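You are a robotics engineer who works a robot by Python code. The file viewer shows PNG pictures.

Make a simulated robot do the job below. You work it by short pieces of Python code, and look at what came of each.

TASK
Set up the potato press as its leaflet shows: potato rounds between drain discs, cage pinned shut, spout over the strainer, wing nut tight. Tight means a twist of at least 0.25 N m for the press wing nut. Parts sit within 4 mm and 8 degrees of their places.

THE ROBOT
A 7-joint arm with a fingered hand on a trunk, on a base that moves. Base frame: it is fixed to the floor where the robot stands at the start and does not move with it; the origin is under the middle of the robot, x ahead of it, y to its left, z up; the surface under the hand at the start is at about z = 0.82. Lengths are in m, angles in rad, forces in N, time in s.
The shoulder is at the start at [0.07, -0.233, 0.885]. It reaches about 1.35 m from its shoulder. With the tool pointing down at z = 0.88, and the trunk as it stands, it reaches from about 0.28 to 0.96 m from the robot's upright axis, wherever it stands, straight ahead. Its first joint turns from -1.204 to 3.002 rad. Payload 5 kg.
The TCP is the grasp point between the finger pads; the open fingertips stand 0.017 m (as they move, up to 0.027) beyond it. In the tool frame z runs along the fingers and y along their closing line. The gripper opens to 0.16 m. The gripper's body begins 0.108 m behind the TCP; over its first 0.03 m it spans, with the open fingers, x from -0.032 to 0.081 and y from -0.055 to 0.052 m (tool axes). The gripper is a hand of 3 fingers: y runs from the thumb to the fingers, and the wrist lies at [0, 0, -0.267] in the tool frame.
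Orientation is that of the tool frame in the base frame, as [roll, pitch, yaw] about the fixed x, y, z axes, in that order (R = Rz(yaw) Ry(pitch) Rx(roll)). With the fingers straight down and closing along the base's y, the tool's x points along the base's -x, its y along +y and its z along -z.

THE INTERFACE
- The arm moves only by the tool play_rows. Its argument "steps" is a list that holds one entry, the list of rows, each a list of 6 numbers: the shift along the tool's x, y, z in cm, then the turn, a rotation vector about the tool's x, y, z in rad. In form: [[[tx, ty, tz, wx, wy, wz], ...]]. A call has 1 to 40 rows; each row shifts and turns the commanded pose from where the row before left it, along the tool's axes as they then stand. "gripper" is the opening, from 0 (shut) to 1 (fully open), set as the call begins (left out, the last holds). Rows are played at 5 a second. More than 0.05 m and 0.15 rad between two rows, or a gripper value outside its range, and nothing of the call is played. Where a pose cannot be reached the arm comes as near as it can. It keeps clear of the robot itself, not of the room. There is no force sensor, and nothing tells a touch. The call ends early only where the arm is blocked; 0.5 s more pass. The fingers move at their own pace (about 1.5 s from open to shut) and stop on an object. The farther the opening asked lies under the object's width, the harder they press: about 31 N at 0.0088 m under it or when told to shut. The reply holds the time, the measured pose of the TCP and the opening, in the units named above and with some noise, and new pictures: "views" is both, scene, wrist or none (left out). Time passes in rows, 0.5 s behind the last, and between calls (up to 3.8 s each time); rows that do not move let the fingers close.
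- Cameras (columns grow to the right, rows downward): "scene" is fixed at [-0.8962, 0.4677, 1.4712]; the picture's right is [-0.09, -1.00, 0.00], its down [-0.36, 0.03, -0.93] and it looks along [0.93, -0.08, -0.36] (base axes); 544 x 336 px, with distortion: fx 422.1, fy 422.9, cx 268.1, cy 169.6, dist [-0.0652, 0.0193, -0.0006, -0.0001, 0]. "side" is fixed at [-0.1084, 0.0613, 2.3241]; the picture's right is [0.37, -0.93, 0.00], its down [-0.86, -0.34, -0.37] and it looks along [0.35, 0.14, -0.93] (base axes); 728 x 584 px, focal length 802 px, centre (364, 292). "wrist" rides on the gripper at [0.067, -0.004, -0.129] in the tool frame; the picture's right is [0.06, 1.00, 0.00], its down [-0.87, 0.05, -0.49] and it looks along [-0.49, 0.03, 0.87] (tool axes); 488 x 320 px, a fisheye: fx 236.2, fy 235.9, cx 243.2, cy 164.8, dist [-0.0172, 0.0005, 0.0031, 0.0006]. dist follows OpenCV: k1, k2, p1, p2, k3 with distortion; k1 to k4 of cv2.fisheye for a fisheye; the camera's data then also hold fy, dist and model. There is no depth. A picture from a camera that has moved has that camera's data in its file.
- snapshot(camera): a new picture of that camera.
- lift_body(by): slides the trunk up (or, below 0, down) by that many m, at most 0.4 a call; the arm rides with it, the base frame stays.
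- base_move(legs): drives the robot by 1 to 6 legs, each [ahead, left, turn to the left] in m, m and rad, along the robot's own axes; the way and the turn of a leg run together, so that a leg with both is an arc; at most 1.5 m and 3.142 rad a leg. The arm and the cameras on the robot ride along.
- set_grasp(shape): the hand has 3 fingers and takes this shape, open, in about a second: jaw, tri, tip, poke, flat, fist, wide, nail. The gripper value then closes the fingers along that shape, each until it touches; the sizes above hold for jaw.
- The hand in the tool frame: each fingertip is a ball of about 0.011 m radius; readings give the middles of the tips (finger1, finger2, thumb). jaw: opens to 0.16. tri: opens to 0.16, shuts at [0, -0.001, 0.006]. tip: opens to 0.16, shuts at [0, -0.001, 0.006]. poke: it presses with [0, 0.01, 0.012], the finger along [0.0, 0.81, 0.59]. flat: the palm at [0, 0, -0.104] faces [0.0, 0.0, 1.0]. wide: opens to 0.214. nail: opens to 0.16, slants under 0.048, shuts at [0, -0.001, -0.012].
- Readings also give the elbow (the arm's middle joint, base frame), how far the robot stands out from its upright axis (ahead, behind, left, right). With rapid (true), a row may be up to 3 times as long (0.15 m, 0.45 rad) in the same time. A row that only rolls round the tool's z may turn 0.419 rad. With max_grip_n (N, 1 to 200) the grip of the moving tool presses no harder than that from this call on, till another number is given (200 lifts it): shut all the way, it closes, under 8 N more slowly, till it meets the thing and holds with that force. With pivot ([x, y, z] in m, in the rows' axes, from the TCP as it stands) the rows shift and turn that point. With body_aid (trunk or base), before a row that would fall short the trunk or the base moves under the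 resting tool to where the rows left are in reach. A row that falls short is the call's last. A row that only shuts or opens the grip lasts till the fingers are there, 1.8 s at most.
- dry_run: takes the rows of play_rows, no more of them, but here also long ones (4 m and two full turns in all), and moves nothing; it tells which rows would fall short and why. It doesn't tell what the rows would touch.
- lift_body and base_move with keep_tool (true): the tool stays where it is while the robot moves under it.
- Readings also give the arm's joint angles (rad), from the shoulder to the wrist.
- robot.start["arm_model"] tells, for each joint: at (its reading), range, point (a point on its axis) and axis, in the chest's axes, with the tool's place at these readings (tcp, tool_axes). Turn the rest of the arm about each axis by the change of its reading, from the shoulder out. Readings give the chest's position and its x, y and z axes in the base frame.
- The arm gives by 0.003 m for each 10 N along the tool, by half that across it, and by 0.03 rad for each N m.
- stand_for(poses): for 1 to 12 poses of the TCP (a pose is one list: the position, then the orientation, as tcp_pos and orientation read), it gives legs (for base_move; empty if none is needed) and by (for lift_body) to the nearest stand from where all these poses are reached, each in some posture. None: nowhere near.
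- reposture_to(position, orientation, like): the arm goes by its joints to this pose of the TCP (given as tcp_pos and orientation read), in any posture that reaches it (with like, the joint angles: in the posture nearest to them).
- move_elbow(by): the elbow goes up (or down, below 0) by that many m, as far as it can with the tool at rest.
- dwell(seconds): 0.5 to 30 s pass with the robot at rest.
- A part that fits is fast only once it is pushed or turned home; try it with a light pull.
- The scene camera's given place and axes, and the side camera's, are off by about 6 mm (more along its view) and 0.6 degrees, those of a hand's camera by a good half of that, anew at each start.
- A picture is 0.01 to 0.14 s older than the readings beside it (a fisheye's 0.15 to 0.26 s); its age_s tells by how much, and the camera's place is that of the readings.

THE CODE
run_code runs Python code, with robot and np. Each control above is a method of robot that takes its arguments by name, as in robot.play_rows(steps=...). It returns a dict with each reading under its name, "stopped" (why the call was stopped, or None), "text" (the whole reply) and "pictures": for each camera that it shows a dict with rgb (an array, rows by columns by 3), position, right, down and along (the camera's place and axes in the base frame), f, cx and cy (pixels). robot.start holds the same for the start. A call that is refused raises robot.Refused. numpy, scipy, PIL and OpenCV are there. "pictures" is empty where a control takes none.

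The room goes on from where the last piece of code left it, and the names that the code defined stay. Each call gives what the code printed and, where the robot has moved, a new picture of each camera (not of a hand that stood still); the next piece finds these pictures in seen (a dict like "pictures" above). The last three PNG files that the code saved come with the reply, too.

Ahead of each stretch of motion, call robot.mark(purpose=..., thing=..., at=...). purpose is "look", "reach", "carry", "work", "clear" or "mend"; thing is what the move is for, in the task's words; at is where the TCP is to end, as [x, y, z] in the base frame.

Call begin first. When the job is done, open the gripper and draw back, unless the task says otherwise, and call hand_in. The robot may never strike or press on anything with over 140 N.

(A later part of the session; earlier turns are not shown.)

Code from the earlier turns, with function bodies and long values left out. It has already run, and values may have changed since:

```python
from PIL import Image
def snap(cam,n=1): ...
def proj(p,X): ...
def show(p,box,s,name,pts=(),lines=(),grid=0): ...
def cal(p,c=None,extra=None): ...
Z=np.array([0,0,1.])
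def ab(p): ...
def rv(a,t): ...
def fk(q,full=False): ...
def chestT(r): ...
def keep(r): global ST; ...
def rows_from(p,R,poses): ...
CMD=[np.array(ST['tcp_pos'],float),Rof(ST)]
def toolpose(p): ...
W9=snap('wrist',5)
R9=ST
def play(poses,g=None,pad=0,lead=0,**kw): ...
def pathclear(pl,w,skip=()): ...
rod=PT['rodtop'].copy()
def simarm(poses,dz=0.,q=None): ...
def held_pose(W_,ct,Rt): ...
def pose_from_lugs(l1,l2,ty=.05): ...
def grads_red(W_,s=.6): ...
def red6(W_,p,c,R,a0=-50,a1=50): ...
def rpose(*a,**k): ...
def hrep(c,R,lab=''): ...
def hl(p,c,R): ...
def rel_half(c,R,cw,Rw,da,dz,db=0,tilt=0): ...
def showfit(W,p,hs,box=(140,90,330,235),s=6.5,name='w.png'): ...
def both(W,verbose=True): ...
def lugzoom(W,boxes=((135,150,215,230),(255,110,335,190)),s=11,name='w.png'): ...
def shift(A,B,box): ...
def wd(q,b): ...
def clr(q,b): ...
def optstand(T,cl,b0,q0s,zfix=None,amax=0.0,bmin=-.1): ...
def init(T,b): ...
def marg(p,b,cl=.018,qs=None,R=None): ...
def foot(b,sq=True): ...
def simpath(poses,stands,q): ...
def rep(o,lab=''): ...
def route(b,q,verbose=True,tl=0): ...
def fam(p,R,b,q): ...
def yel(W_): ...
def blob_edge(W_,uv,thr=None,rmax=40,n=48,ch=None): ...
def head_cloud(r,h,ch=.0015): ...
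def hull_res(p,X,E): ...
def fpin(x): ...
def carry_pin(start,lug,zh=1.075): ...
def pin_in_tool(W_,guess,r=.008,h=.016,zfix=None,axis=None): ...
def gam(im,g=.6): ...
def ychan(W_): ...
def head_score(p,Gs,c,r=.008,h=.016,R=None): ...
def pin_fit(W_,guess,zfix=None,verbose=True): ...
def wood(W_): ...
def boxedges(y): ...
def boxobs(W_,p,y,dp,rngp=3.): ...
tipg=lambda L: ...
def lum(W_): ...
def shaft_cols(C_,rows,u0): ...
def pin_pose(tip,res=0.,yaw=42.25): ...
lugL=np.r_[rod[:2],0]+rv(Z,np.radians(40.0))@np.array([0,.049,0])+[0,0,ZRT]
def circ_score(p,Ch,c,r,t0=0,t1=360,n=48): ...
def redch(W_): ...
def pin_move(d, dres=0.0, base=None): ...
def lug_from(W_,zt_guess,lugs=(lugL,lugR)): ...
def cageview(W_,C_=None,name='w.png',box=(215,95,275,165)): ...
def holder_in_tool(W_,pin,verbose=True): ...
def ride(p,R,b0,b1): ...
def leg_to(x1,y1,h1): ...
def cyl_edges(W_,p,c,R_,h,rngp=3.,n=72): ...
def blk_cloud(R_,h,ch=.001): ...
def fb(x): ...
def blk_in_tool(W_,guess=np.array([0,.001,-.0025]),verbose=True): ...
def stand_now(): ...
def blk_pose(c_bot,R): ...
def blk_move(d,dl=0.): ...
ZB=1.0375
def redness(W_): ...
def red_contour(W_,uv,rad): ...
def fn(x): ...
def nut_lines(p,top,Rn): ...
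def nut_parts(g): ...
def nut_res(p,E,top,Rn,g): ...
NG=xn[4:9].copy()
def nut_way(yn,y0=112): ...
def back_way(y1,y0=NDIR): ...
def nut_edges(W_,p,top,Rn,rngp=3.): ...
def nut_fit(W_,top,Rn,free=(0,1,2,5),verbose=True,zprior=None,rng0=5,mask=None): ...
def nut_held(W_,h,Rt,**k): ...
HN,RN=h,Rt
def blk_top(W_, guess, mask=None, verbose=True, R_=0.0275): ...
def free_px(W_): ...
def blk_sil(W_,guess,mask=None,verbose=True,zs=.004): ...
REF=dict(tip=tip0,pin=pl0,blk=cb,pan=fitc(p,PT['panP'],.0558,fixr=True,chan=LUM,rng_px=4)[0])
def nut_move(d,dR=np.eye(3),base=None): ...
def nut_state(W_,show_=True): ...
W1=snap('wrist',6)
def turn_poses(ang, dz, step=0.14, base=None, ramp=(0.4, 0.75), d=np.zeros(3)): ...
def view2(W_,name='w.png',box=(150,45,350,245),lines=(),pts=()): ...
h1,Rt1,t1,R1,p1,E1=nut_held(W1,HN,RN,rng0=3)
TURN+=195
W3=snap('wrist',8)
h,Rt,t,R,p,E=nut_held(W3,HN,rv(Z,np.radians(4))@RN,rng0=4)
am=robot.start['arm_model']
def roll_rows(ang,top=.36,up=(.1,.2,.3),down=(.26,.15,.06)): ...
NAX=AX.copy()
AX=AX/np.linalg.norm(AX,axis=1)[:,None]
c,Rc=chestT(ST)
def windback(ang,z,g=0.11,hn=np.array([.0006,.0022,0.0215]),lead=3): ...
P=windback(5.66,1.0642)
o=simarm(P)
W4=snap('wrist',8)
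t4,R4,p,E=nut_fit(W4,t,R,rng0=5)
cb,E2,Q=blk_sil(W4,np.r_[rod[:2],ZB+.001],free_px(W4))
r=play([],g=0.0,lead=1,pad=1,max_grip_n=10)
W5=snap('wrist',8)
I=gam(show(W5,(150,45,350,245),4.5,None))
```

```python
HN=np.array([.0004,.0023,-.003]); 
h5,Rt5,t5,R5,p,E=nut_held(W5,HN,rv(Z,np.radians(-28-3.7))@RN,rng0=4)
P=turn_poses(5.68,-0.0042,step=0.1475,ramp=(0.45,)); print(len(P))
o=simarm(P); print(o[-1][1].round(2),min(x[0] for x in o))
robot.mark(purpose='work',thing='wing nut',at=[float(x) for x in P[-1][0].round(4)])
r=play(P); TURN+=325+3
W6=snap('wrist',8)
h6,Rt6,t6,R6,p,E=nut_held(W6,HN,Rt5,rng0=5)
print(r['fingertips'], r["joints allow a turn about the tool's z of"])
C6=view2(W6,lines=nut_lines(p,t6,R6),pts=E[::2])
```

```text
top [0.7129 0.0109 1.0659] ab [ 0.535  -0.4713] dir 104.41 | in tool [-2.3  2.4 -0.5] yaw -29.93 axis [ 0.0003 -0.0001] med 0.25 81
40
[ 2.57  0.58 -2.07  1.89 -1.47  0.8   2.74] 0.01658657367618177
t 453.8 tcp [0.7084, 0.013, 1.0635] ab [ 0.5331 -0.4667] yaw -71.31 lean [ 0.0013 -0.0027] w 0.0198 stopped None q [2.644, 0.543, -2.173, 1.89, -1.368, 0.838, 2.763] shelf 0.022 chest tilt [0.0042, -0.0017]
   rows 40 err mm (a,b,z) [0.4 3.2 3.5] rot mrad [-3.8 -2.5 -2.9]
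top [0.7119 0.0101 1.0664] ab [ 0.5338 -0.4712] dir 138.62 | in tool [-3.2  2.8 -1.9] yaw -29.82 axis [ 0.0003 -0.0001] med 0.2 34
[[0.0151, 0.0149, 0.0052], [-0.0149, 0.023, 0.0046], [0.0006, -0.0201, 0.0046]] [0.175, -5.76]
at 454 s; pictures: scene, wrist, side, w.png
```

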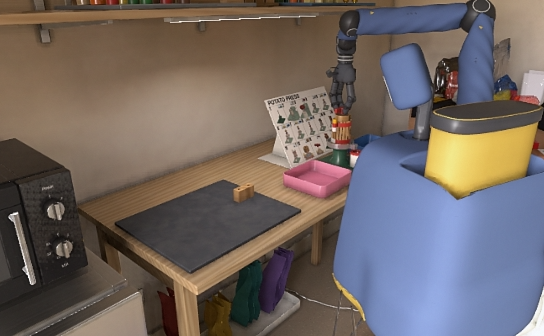

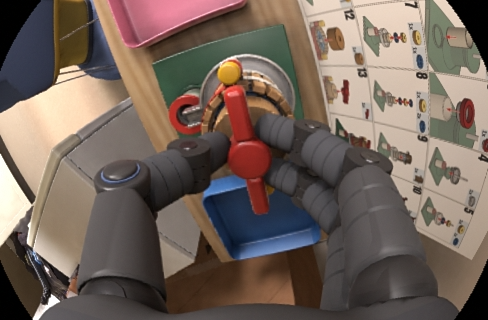

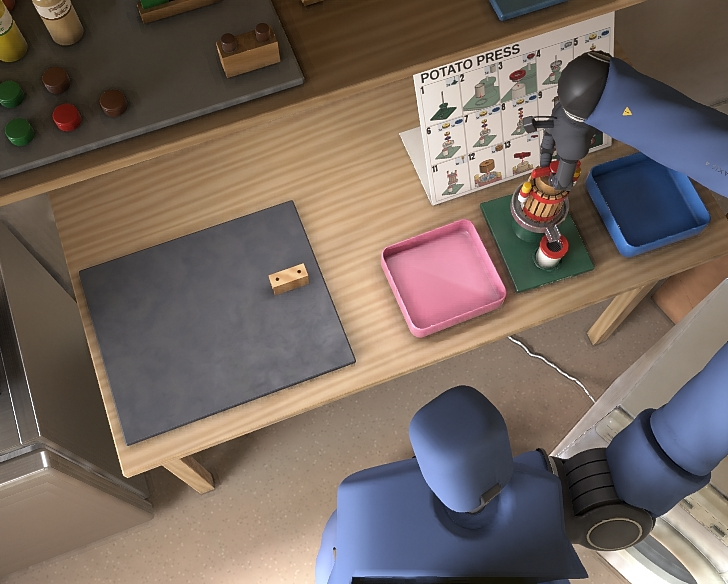

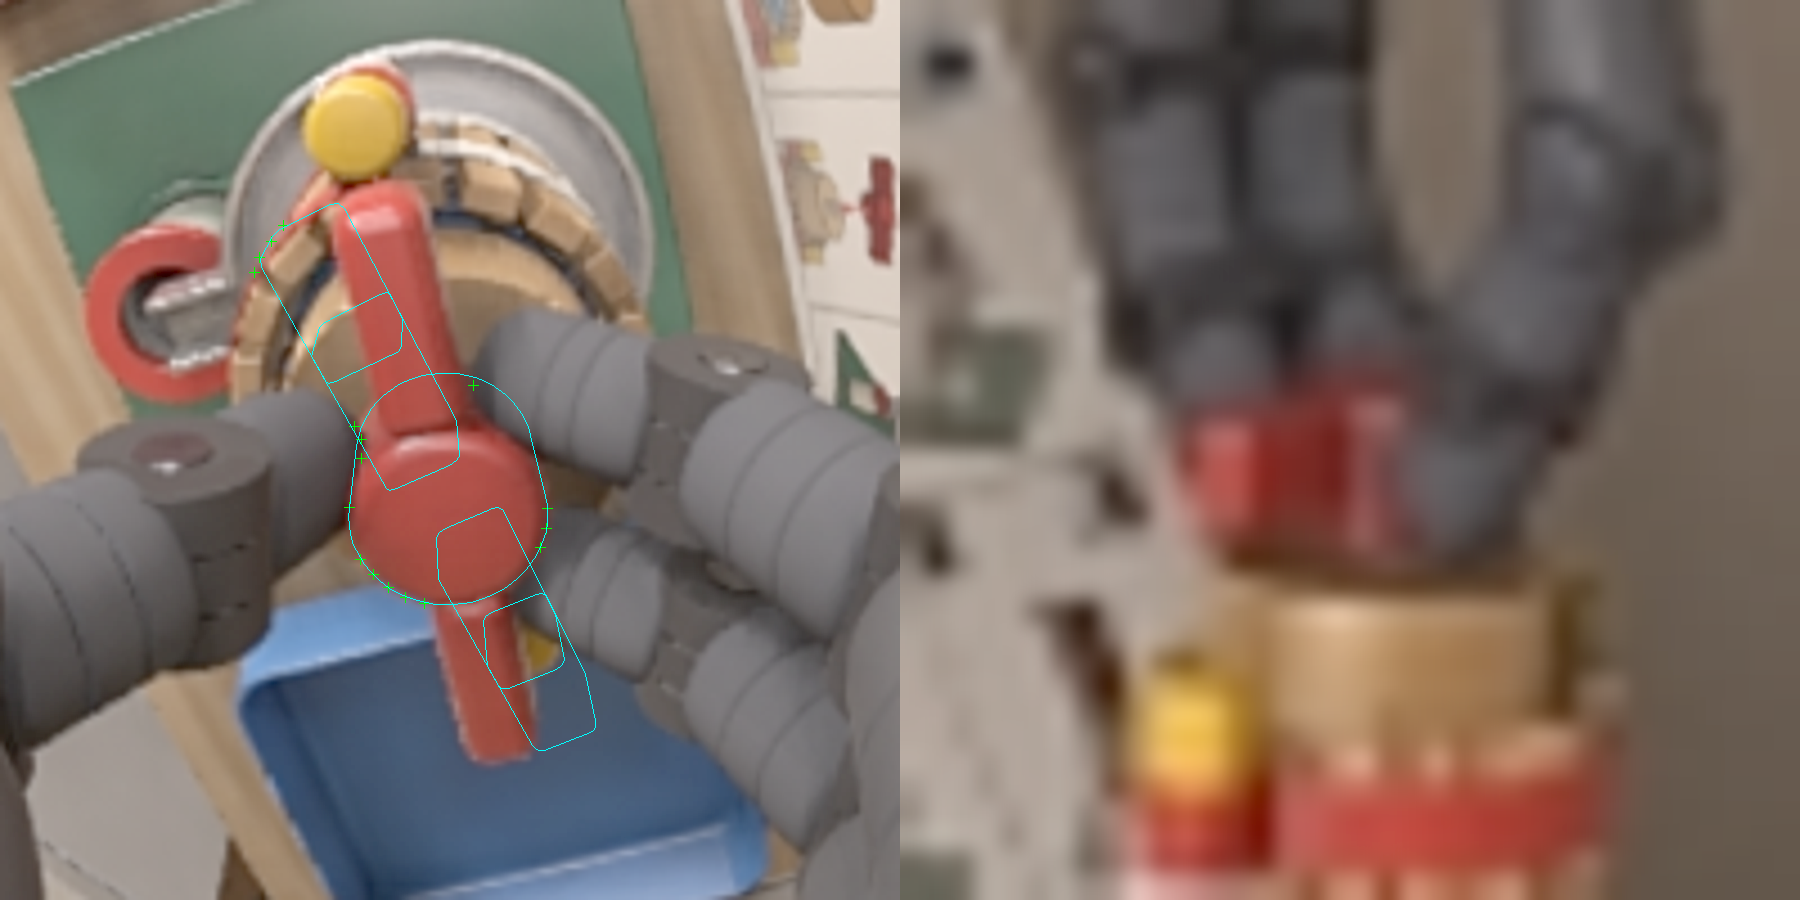

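```python
W6=snap('wrist',10)
h6,Rt6,t6,R6,p,E=nut_held(W6,np.array([-.003,.0025,-.002]),rv(Z,np.radians(15))@Rt5,rng0=5)
h6,Rt6,t6,R6,p,E=nut_held(W6,h6,Rt6,rng0=3)
cb6,E2,Q=blk_sil(W6,np.r_[rod[:2],ZB+.001],free_px(W6))
h3,Rt3,t3,R3,p3,E3=nut_held(W3,np.array([.001,.002,-.003]),RN,rng0=3)
cb3,_,_=blk_sil(W3,np.r_[rod[:2],ZB+.001],free_px(W3))
# with the nut held to the spindle's axis, its height follows from the line of sight
for nm,W_,t_ in (('W1',W1,t1),('W3',W3,t3),('W4',W4,t4),('W5',W5,t5),('W6',W6,t6)):
    pn,tp,tR,pp,_=pin_fit(W_,lugL,zfix=REF['pin'][2],verbose=False)
    cam=pp['position']; axis=REF['tip'][:2]+(pn-REF['pin'])[:2]; dr=t_-cam; s=np.dot(axis-cam[:2],dr[:2])/np.dot(dr[:2],dr[:2]); print(nm,'fit z',t_[2].round(4),'on axis z',(cam+s*dr)[2].round(4),'miss',(1000*((cam+s*dr)[:2]-axis)).round(1),'tcp z',tp[2].round(4))
I=Image.new('RGB',(1600,1120))
I.paste(gam(show(W3,(200,55,300,215),7,None,lines=nut_lines(p3,t3,R3))),(0,0)); I.paste(gam(show(W6,(200,55,300,215),7,None,pts=E[::2],lines=nut_lines(p,t6,R6))),(800,0)); I.save('w.png')
```

```text
top [0.7121 0.0096 1.0657] ab [ 0.5336 -0.4716] dir 125.16 | in tool [-3.7  2.8 -1.2] yaw -16.37 axis [ 0.0004 -0.0002] med 0.11 87
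top [0.7121 0.0096 1.0656] ab [ 0.5335 -0.4717] dir 125.16 | in tool [-3.8  2.8 -1.1] yaw -16.37 axis [ 0.0004 -0.0002] med 0.14 86
block [ 0.5351 -0.4715] 1.0396 n 25 med 0.14
top [0.7131 0.0111 1.0675] ab [ 0.5353 -0.4713] dir 105.29 | in tool [ 1.3  1.7 -2.7] yaw 4.65 axis [0.0003 0.0002] med 0.2 101
block [ 0.5362 -0.4719] 1.0387 n 38 med 0.1
W1 fit z 1.0734 on axis z 1.0714 miss [ 0.3 -0.1] tcp z 1.071
W3 fit z 1.0675 on axis z 1.0694 miss [-1.4 -0.7] tcp z 1.0648
W4 fit z 1.0685 on axis z 1.07 miss [-0.8  0.1] tcp z 1.0652
W5 fit z 1.0659 on axis z 1.071 miss [-0.6  0.1] tcp z 1.0654
W6 fit z 1.0656 on axis z 1.0702 miss [-3.1 -1.5] tcp z 1.0645
at 454 s; pictures: w.png
```

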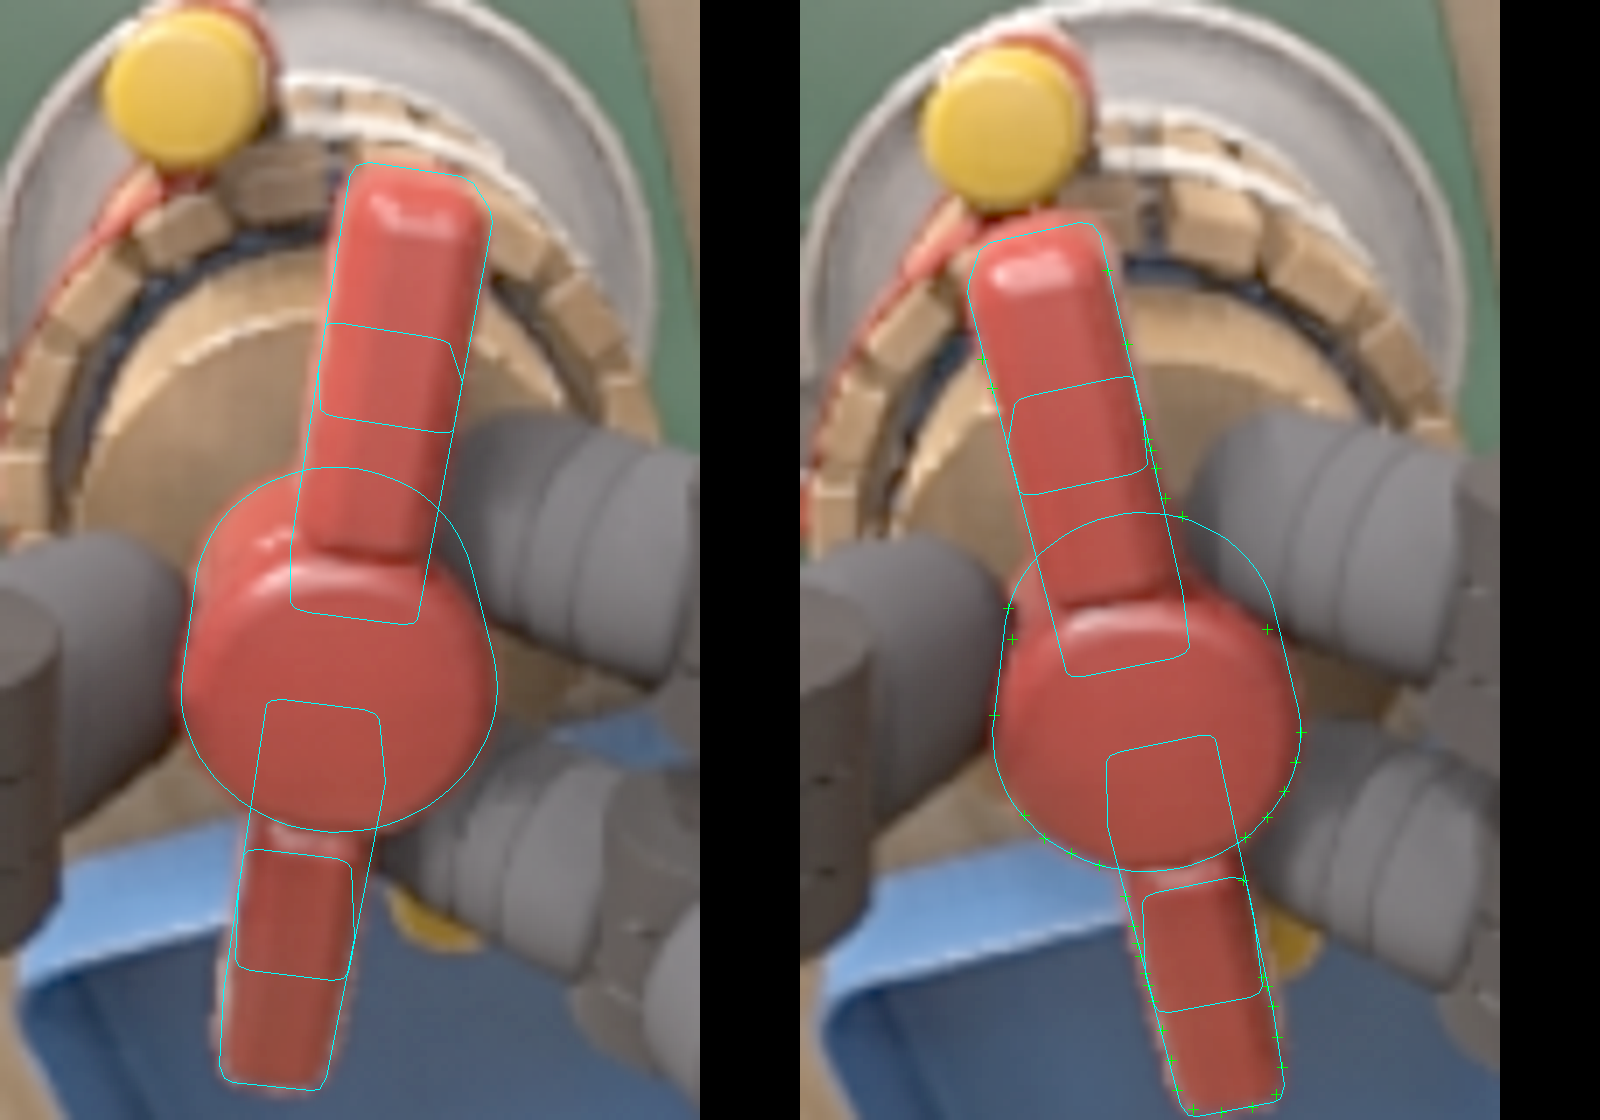

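```python
P=[(CMD[0]+[0,0,z],CMD[1]) for z in (0.003,0.0058)]
robot.mark(purpose='work',thing='wing nut',at=[float(x) for x in P[-1][0].round(4)])
r=play(P,pad=2)
W7=snap('wrist',10)
h7,Rt7,t7,R7,p,E=nut_held(W7,h6,Rt6,rng0=3)
cb7,E2,Q=blk_sil(W7,np.r_[rod[:2],ZB+.001],free_px(W7))
C7=view2(W7,lines=nut_lines(p,t7,R7))
uv=proj(cal(C7),np.r_[rod[:2],1.05])[0]; print(uv); u,v=uv.astype(int)
print('scene: hand',shift(C6,C7,(u-14,v-60,u+14,v-12)),'nut',shift(C6,C7,(u-9,v-5,u+2,v+6)),'press',shift(C6,C7,(u-14,v+8,u+14,v+50)))
print('wrist: pin',shift(W6,W7,(215,55,245,82)),'nut',shift(W6,W7,(232,140,268,180)))
print(r['fingertips'])
```

```text
t 454.7 tcp [0.709, 0.0124, 1.0675] ab [ 0.5332 -0.4675] yaw -71.31 lean [-0.0009 -0.0024] w 0.0183 stopped None q [2.646, 0.541, -2.171, 1.885, -1.375, 0.845, 2.756] shelf 0.02 chest tilt [0.0043, -0.0016]
   rows 4 err mm (a,b,z) [0.4 2.3 1.7] rot mrad [-2.1 -1.1 -2.9]
top [0.7133 0.0085 1.0636] ab [ 0.5337 -0.4733] dir 125.06 | in tool [-4.9  3.2  4.7] yaw -16.41 axis [ 0.0004 -0.0002] med 0.14 92
block [ 0.5352 -0.4719] 1.0387 n 34 med 0.1
[341.8946 110.6492]
scene: hand (array([ 0.12, -1.22], dtype=float32), 0.976) nut (array([ 0.03, -0.03], dtype=float32), 0.991) press (array([0., 0.], dtype=float32), 1.0)
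wrist: pin (array([-1.78,  0.4 ], dtype=float32), 0.962) nut (array([-1.05, -3.24], dtype=float32), 0.9)
[[0.015, 0.0155, 0.0061], [-0.0153, 0.0235, 0.0069], [0.0001, -0.0197, 0.0044]]
at 455 s; pictures: scene, wrist, side, w.png
```

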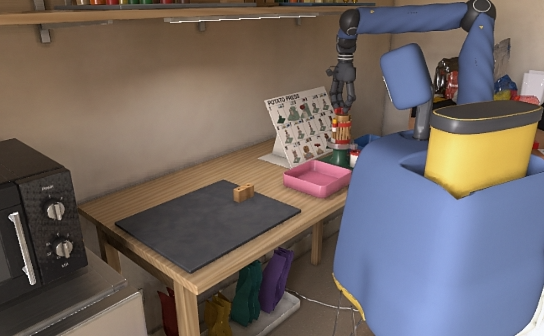

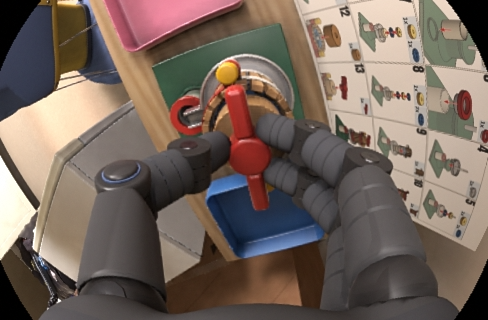

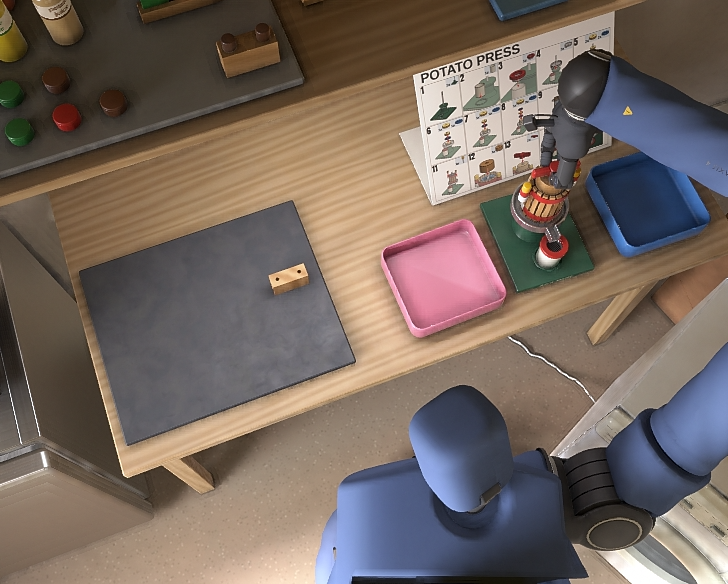

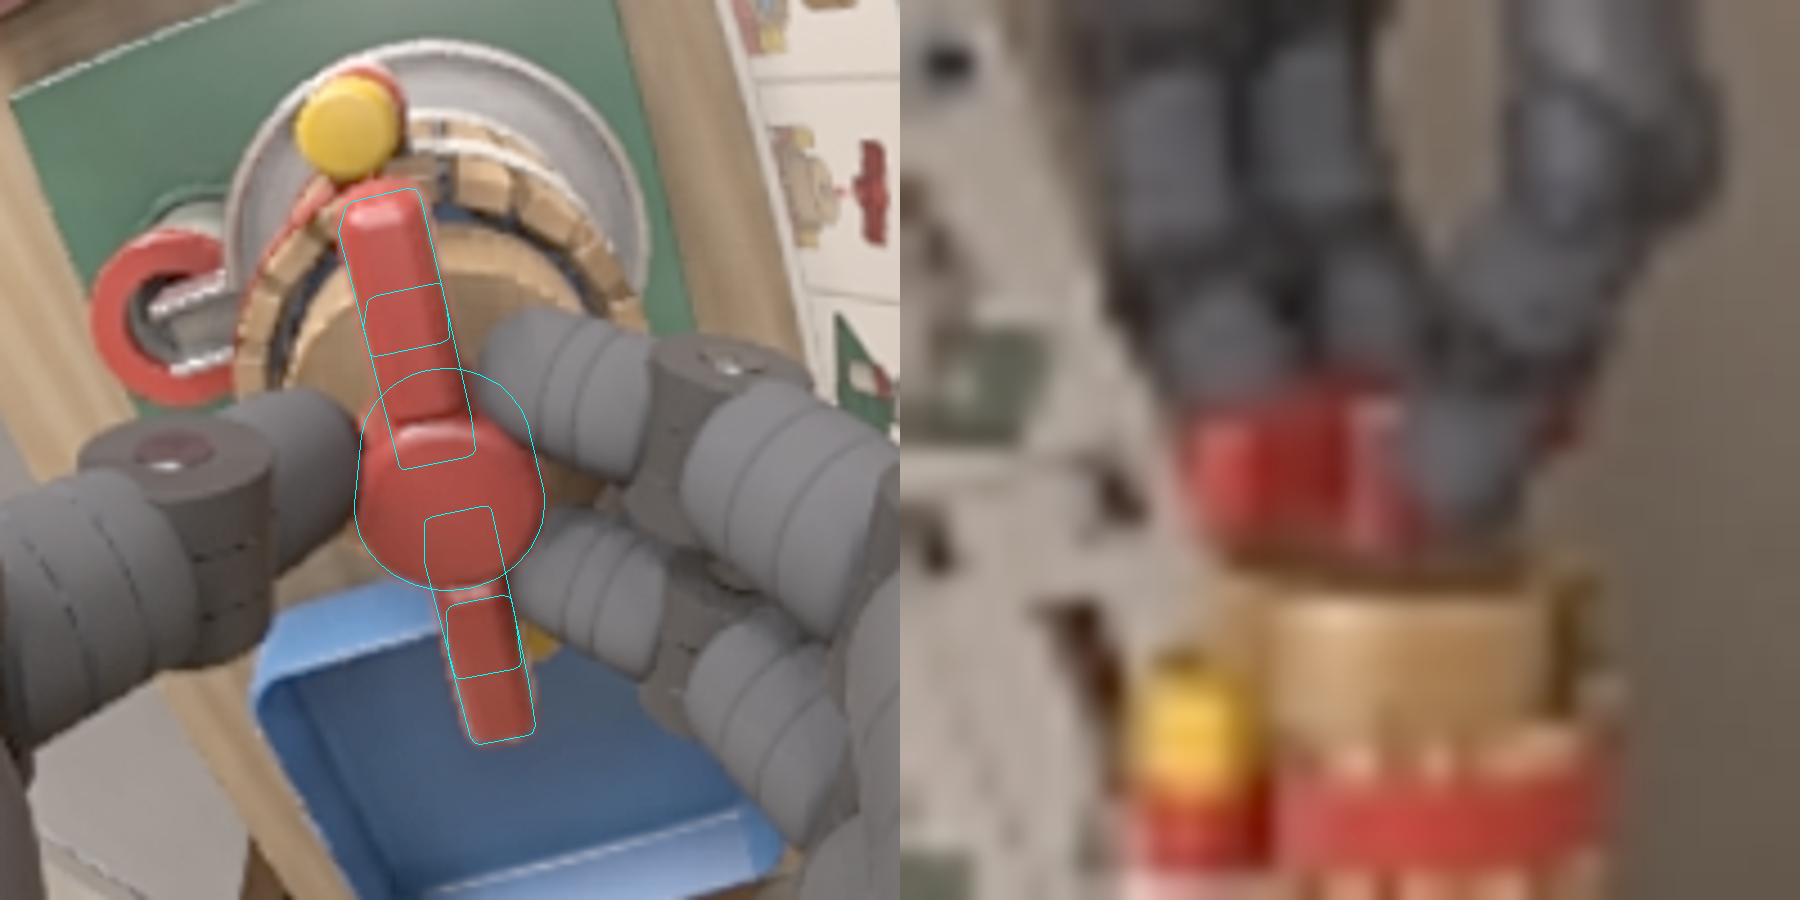

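```python
P=windback(np.radians(195),1.0607)
o=simarm(P); print(len(P),o[-1][1].round(2),min(x[0] for x in o)); print(P[-1][0],CMD[0])
# come down only after the fingers have let go
z0=CMD[0][2]; P[0]=(np.r_[P[0][0][:2],z0],P[0][1]); P[1]=(np.r_[P[1][0][:2],(z0+1.0607)/2],P[1][1])
robot.mark(purpose='reach',thing='wing nut',at=[float(x) for x in P[-1][0].round(4)])
r=play(P,g=0.11,pad=1)
W8=snap('wrist',12)
t8,R8,p,E=nut_fit(W8,np.r_[rod[:2]-[.001,0],1.0645],R7,rng0=4)
print(r['fingertips'], r["joints allow a turn about the tool's z of"])
cb8,E2,Q=blk_sil(W8,np.r_[rod[:2],ZB+.001],free_px(W8))
C8=view2(W8,lines=nut_lines(p,t8,R8)+[Q],pts=E[::2])
```

```text
16 [ 2.84  0.38 -2.53  1.92 -0.94  0.96 -0.52] 0.01762122177252748
[0.7137 0.0135 1.0607] [0.7102 0.0104 1.0658]
t 458.4 tcp [0.7123, 0.014, 1.0637] ab [ 0.5367 -0.4686] yaw 124.08 lean [-0.0041 -0.0004] w 0.1098 stopped None q [2.717, 0.49, -2.302, 1.894, -1.229, 0.887, -0.614] shelf 0.023 chest tilt [0.0045, -0.002]
   rows 17 err mm (a,b,z) [-0.7  1.4  3. ] rot mrad [ 1.6 -0.1  3.9]
top [0.7147 0.0112 1.0652] ab [ 0.5365 -0.4722] dir 125.87 | in tool [ 3.8  1.8 -3.2] yaw -1.92 axis [-0.005   0.0009] med 0.12 43
[[0.0148, 0.0654, 0.0053], [-0.0145, 0.0657, 0.0054], [-0.0001, -0.0665, 0.0041]] [3.665, -2.443]
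block [ 0.5375 -0.472 ] 1.0335 n 49 med 0.28
at 458 s; pictures: scene, wrist, side, w.png
```

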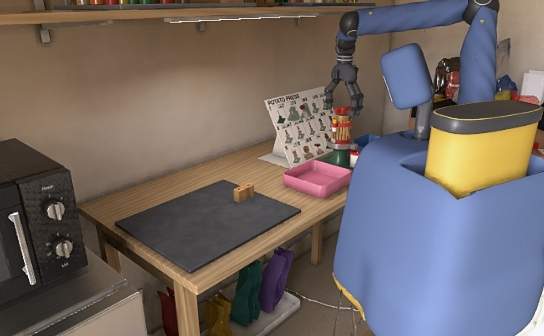

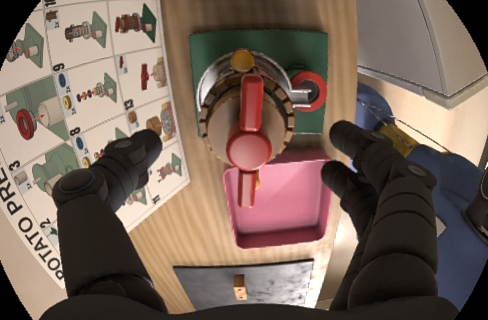

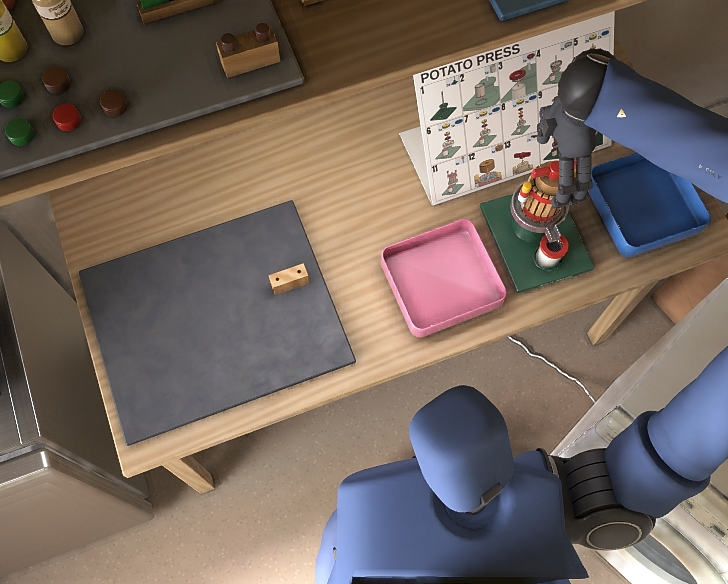

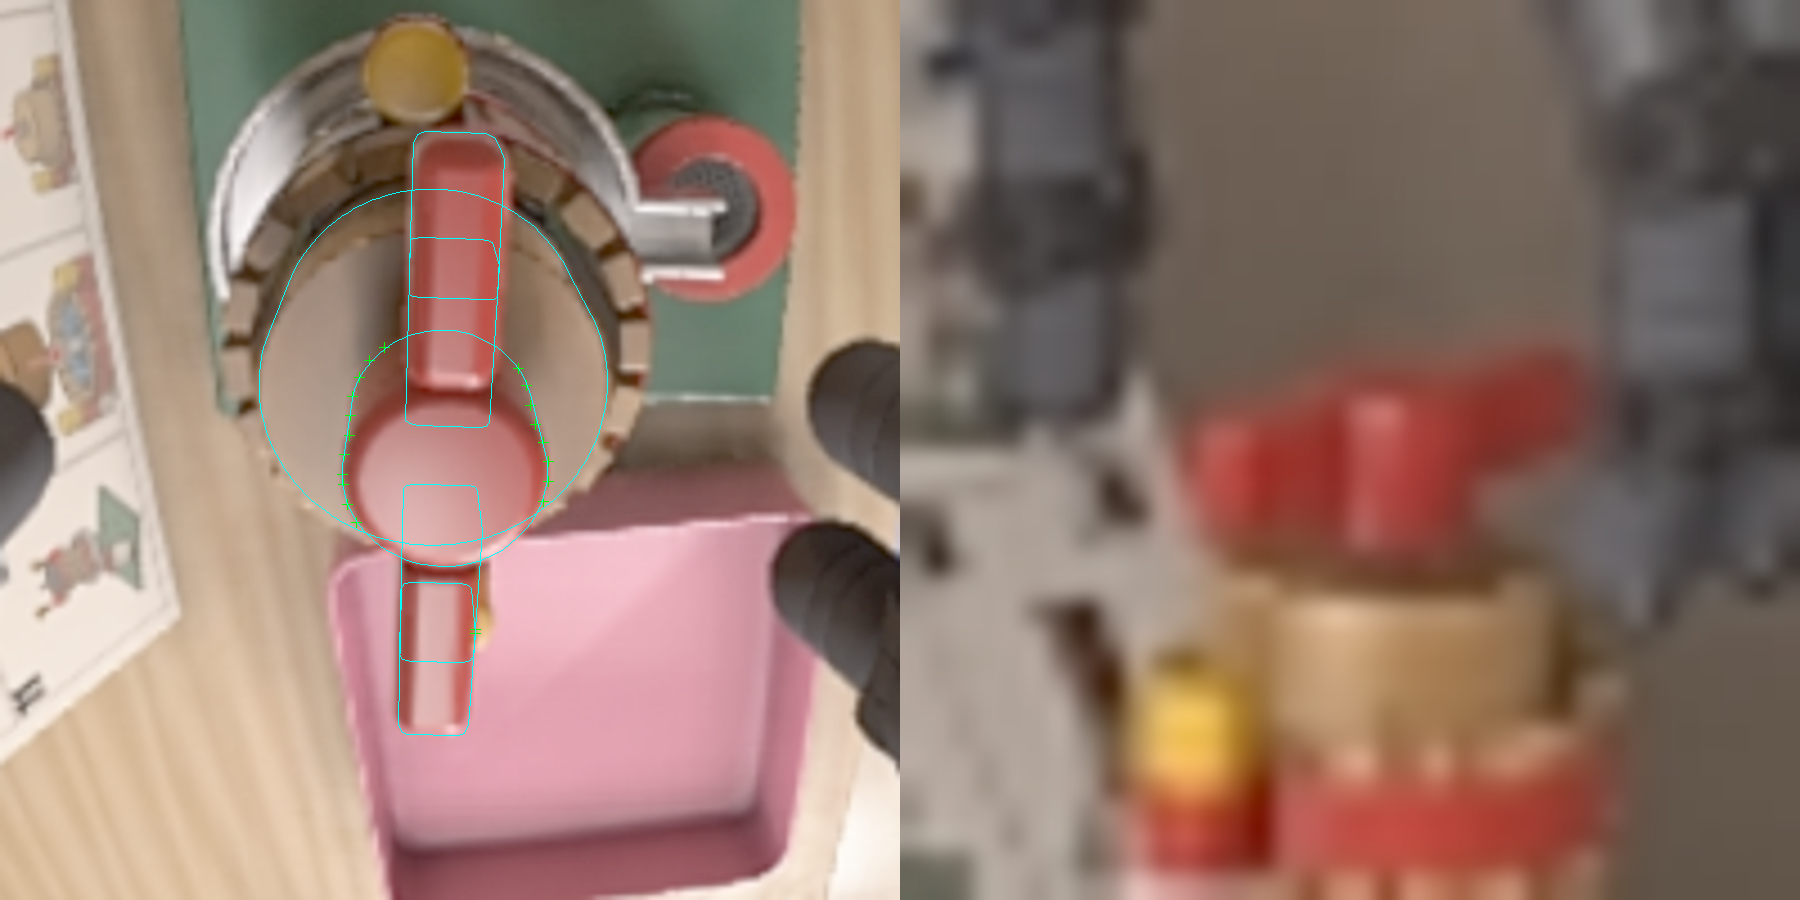

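```python
C8=snap('scene',40); pc=cal(C8); u,v=341,110
f=C8['f32']; np.set_printoptions(linewidth=220)
print('R-G'); print(np.c_[np.arange(v-7,v+14),(f[v-7:v+14,u-9:u+13,0]-f[v-7:v+14,u-9:u+13,1]).round().astype(int)])
print('lum'); print(np.c_[np.arange(v-7,v+14),(f[v-7:v+14,u-9:u+13]@[.3,.59,.11]).round().astype(int)])
th=np.linspace(0,2*np.pi,60); circ=lambda c,r:np.c_[c[0]+r*np.cos(th),c[1]+r*np.sin(th),np.full(60,c[2])]
L=nut_lines(pc,np.r_[rod[:2],1.0645],R8)+[proj(pc,circ(np.r_[rod[:2],ZB],.028))]
gam(show(C8,(u-18,v-18,u+18,v+18),28,None,lines=L),.8).save('w.png')
for z in (1.0645,1.0408): print(z,proj(pc,circ(np.r_[rod[:2],z],.0136))[:,1].min().round(2),proj(pc,circ(np.r_[rod[:2],z],.0136))[:,1].max().round(2))
print(proj(pc,circ(np.r_[rod[:2],ZB],.028))[:,1].max())
```

```text
R-G
[[103   9  12  13  13  13  14  14  14  14  13  13  13  13  14  14  14  14  14  11   7   3   2]
 [104  10  12  13  13  13  13  14  14  15  15  15  15  16  16  17  19  19  18  13   8   3   2]
 [105   9  12  13  13  13  14  15  18  21  23  23  24  24  27  30  33  35  32  21  10   4   2]
 [106  10  12  13  14  16  18  23  30  38  43  44  45  46  48  52  57  58  51  33  15   6   3]
 [107  11  14  18  24  29  34  41  53  63  69  72  74  73  72  73  76  74  63  40  18   7   4]
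 [108  13  20  33  48  58  64  70  78  85  89  93  96  94  87  83  81  77  63  39  18   8   5]
 [109  16  28  53  80  92  93  93  94  96  99 105 108 102  90  79  73  66  53  32  15   7   4]
 [110  18  34  66  99 111 108 102  99  99 103 109 111 101  84  66  54  45  34  20  10   5   4]
 [111  18  34  67 100 111 105  98  95  96 101 108 108  96  73  50  34  25  18  10   5   3   3]
 [112  18  29  56  84  94  88  81  81  85  93 100  99  86  62  38  23  16  11   6   3   2   2]
 [113  16  23  39  57  65  62  58  59  66  73  78  77  67  49  32  22  16  10   5   3   3   3]
 [114  14  18  26  38  45  44  42  43  45  48  50  50  45  37  29  25  20  13   7   4   3   4]
 [115  14  16  22  32  40  41  40  38  38  38  38  37  36  34  32  30  25  18  11   6   5   5]
 [116  15  17  24  33  41  43  42  42  41  41  41  41  41  40  38  35  29  22  15  10   8   8]
 [117  19  22  28  36  42  44  44  44  44  45  45  45  45  44  41  36  30  24  18  14  11  11]
 [118  27  32  37  42  44  44  43  43  44  45  45  46  46  44  41  36  30  24  21  17  14  12]
 [119  34  42  47  49  48  44  42  42  43  44  44  45  45  43  40  36  30  26  24  21  16  13]
 [120  37  48  53  54  50  45  42  42  42  43  43  44  44  43  41  38  34  32  30  26  18  14]
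 [121  40  53  59  58  54  48  46  46  47  47  47  48  48  48  47  47  46  45  42  33  22  14]
 [122  48  64  70  68  63  59  60  62  64  64  64  65  66  65  64  65  66  65  57  41  24  15]
 [123  61  84  90  86  79  77  81  87  91  93  95  95  95  93  90  89  88  83  68  45  24  15]]
lum
[[103  69  77  75  76  76  76  76  76  75  74  75  77  79  82  83  83  82  82  81  67  85  86]
 [104  61  75  75  75  75  76  76  75  74  74  77  77  78  81  83  83  81  82  82  72  83  78]
 [105  60  75  75  75  75  75  74  74  73  75  77  78  79  81  82  83  80  81  83  74  86  87]
 [106  74  74  75  75  75  75  74  74  74  74  76  77  79  79  74  69  63  61  71  66  76  73]
 [107 116  72  72  74  75  75  77  81  75  73  71  70  72  67  61  59  60  59  59  55  48  56]
 [108 145  90  68  76  78  77  75  73  68 107 119  81  73  63  56  58  59  60  59  51  37  51]
 [109 140 106  76  98  96  72  69  64  59  95 101  81  73  63  54  55  56  58  63  57  41  57]
 [110 121 129  82  96  85  63  64  63  59  88  92  78  69  59  54  58  67  76  70  60  57  59]
 [111  90 138 105  92  85  63  65  64  59  90  84  75  66  60  76  82  80  78  78  79  66  68]
 [112  56 138 122  92  80  61  66  64  62  97  82  72  63  58  77  81  78  77  81  84  81  70]
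 [113 120 142 127  94  75  67  68  66  67  95  78  70  64  58  61  71  75  80  85  83  79  64]
 [114 145 144 143 119  81  68  68  70  68  62  62  56  61  56  53  56  64  73  84  84  79  62]
 [115 146 144 139 132 131 128  95  94  81  73  64  58  59  60  59  92  86  71  75  77  87  53]
 [116 149 147 144 132 118 114 137 163 180 164 144 129 126 125 112 103  91  61  63  65  83  47]
 [117 153 145 126 125 117 110 133 154 167 158 140 125 121 115 107 100  86  52  66  66  61  65]
 [118 141 104  85 110 115 107 131 149 158 147 131 118 114 108 103 100  83  44  53  66  67  70]
 [119 128 150 139 130 107 104 131 146 152 145 130 118 114 109 106  98  76  43  84  94  68  69]
 [120 122 178 190 174 116 100 130 144 149 139 111 113 109 105  99  92  71  54  84  76  66  68]
 [121 129 175 181 167 110  84  98 121 136 136 104 106 116  97 106 115 128 106  79  64  67  68]
 [122 127 177 184 167 104  67  90  93 138 158 102 105 139  98 116 131 111  85  72  66  68  68]
 [123 102 126 149 129  83  45  95 101 115 119 100  97 107  86  90  89  78  68  66  67  67  67]]
1.0645 106.3 107.93
1.0408 112.04 113.74
115.47973976084106
at 458 s; pictures: w.png
```

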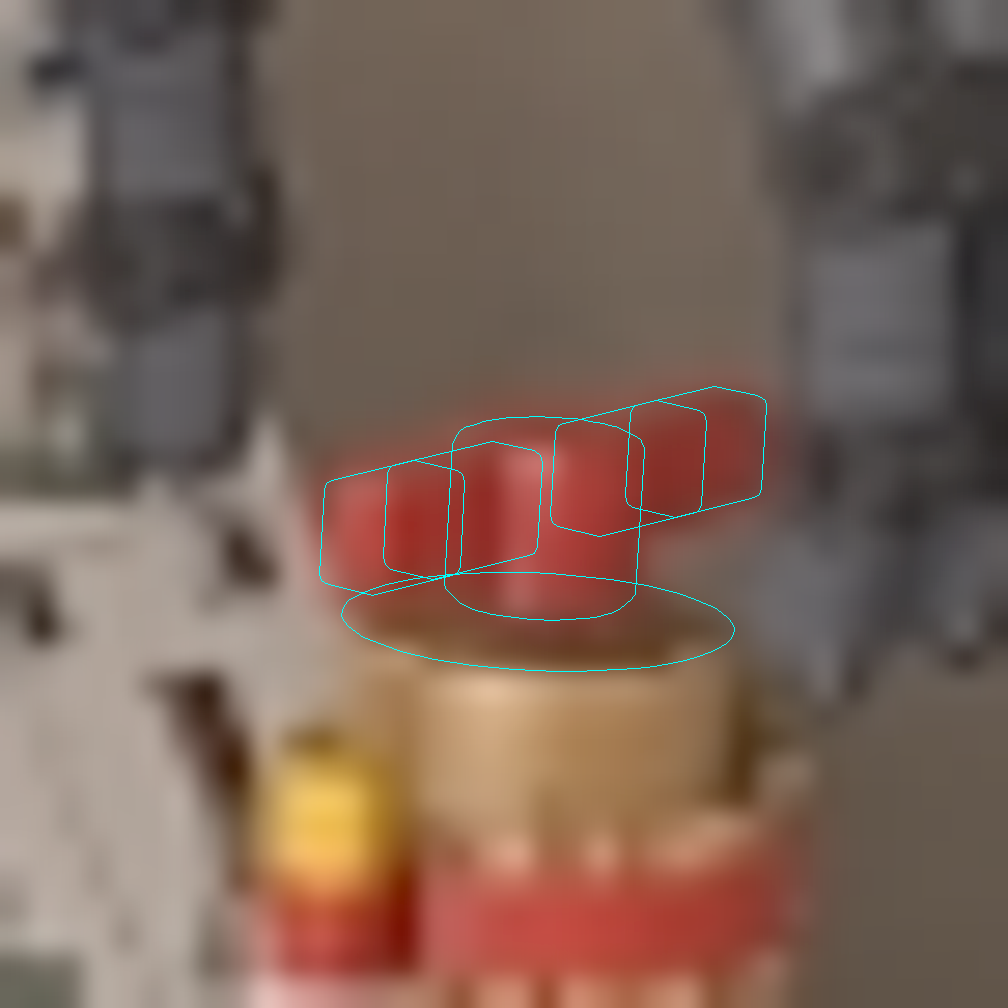

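```python
NAX=np.array([0.7133,0.0097]); HN=np.array([.0005,.0023,-.0025])
pf=np.r_[NAX,0]-CMD[1]@(HN+[0,0,NG[1]]); pf[2]=1.0597
robot.mark(purpose='reach',thing='wing nut',at=[float(x) for x in pf.round(4)])
r=play([((CMD[0]+pf)/2,CMD[1]),(pf,CMD[1])],g=0.0,pad=5,max_grip_n=10)
print(r['fingertips'])
assert 0.014<r['width']<0.022
P=turn_poses(3.53,-0.0013,step=0.1475,ramp=(0.45,)); print(len(P))
robot.mark(purpose='work',thing='wing nut',at=[float(x) for x in P[-1][0].round(4)])
r=play(P,pad=1); TURN+=202
W9=snap('wrist',10)
tp,tR=toolpose(cal(W9))
h9,Rt9,t9,R9,p,E=nut_held(W9,HN,rv(Z,np.radians(-3))@RN,rng0=6)
h9,Rt9,t9,R9,p,E=nut_held(W9,h9,Rt9,rng0=3)
cb9,E2,Q=blk_sil(W9,np.r_[rod[:2],ZB+.001],free_px(W9))
print(r['fingertips'], r["joints allow a turn about the tool's z of"])
C9=view2(W9,lines=nut_lines(p,t9,R9),pts=E[::2])
```

```text
t 460.2 tcp [0.7148, 0.0133, 1.0626] ab [ 0.5381 -0.4708] yaw 123.79 lean [-0.0024  0.0008] w 0.0697 stopped None q [2.716, 0.492, -2.306, 1.892, -1.229, 0.885, -0.618] shelf 0.022 chest tilt [0.0044, -0.0019]
   rows 7 err mm (a,b,z) [1.1 1.5 2.9] rot mrad [ 1.3 -2.1 -1.1]
[[0.0156, 0.0432, 0.0059], [-0.0143, 0.0426, 0.0067], [-0.0004, -0.0492, 0.0044]]
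Traceback (most recent call last):
  File "code292", line 7, in <module>
    assert 0.014<r['width']<0.022
           ^^^^^^^^^^^^^^^^^^^^^^
AssertionError
at 460 s; pictures: scene, wrist, side
```

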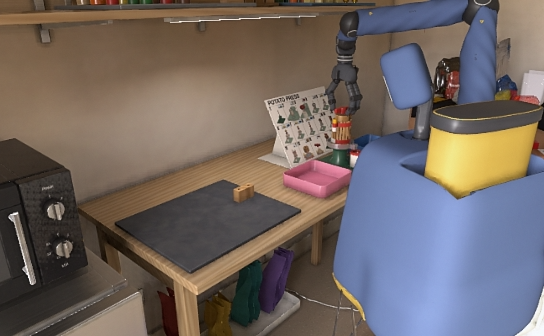

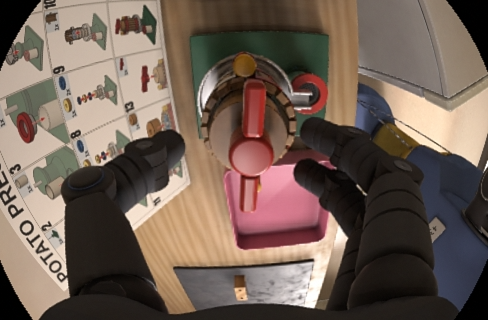

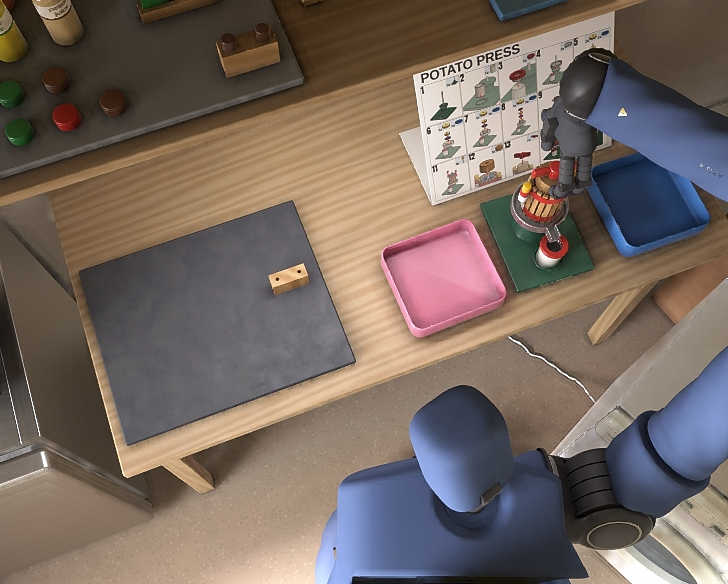

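```python
r=play([],g=0.0,lead=9,max_grip_n=10)
print(r['fingertips'])
if r['width']>0.022:
    r=play([],lead=3); print(r['fingertips'])
assert 0.014<r['width']<0.022
P=turn_poses(3.53,-0.0013,step=0.1475,ramp=(0.45,)); print(len(P))
robot.mark(purpose='work',thing='wing nut',at=[float(x) for x in P[-1][0].round(4)])
r=play(P,pad=1); TURN+=202
W9=snap('wrist',10)
tp,tR=toolpose(cal(W9))
h9,Rt9,t9,R9,p,E=nut_held(W9,HN,rv(Z,np.radians(-3))@RN,rng0=6)
h9,Rt9,t9,R9,p,E=nut_held(W9,h9,Rt9,rng0=3)
cb9,E2,Q=blk_sil(W9,np.r_[rod[:2],ZB+.001],free_px(W9))
print(r['fingertips'], r["joints allow a turn about the tool's z of"])
C9=view2(W9,lines=nut_lines(p,t9,R9),pts=E[::2])
```

```text
t 464.1 tcp [0.715, 0.0134, 1.0624] ab [ 0.5383 -0.4708] yaw 123.79 lean [-0.0024  0.0008] w 0.0169 stopped None q [2.716, 0.492, -2.306, 1.892, -1.229, 0.885, -0.618] shelf 0.022 chest tilt [0.0045, -0.0019]
   rows 9 err mm (a,b,z) [1.3 1.5 2.7] rot mrad [ 1.3 -2.1 -1.1]
[[0.015, 0.0204, 0.006], [-0.015, 0.0189, 0.0055], [-0.0006, -0.0206, 0.0051]]
26
t 469.8 tcp [0.7108, 0.0099, 1.0595] ab [ 0.5328 -0.4706] yaw -78.82 lean [ 0.0059 -0.006 ] w 0.0163 stopped None q [2.649, 0.541, -2.187, 1.897, -1.353, 0.833, 2.901] shelf 0.025 chest tilt [0.0037, -0.0022]
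   rows 27 err mm (a,b,z) [0.6 1.  1.1] rot mrad [-6.2  2.4 -7.2]
top [0.7131 0.0111 1.066 ] ab [ 0.5353 -0.4712] dir 107.46 | in tool [ 0.1  2.2 -4.8] yaw -6.24 axis [-0.0002 -0.0008] med 0.25 99
top [0.7131 0.0111 1.066 ] ab [ 0.5353 -0.4712] dir 107.45 | in tool [ 0.1  2.3 -4.8] yaw -6.24 axis [-0.0002 -0.0008] med 0.29 99
block [ 0.5361 -0.4722] 1.0394 n 36 med 0.12
[[0.0141, 0.0186, 0.0063], [-0.015, 0.0189, 0.0055], [-0.0006, -0.0206, 0.0051]] [0.0, -5.934]
at 470 s; pictures: scene, wrist, side, w.png
```

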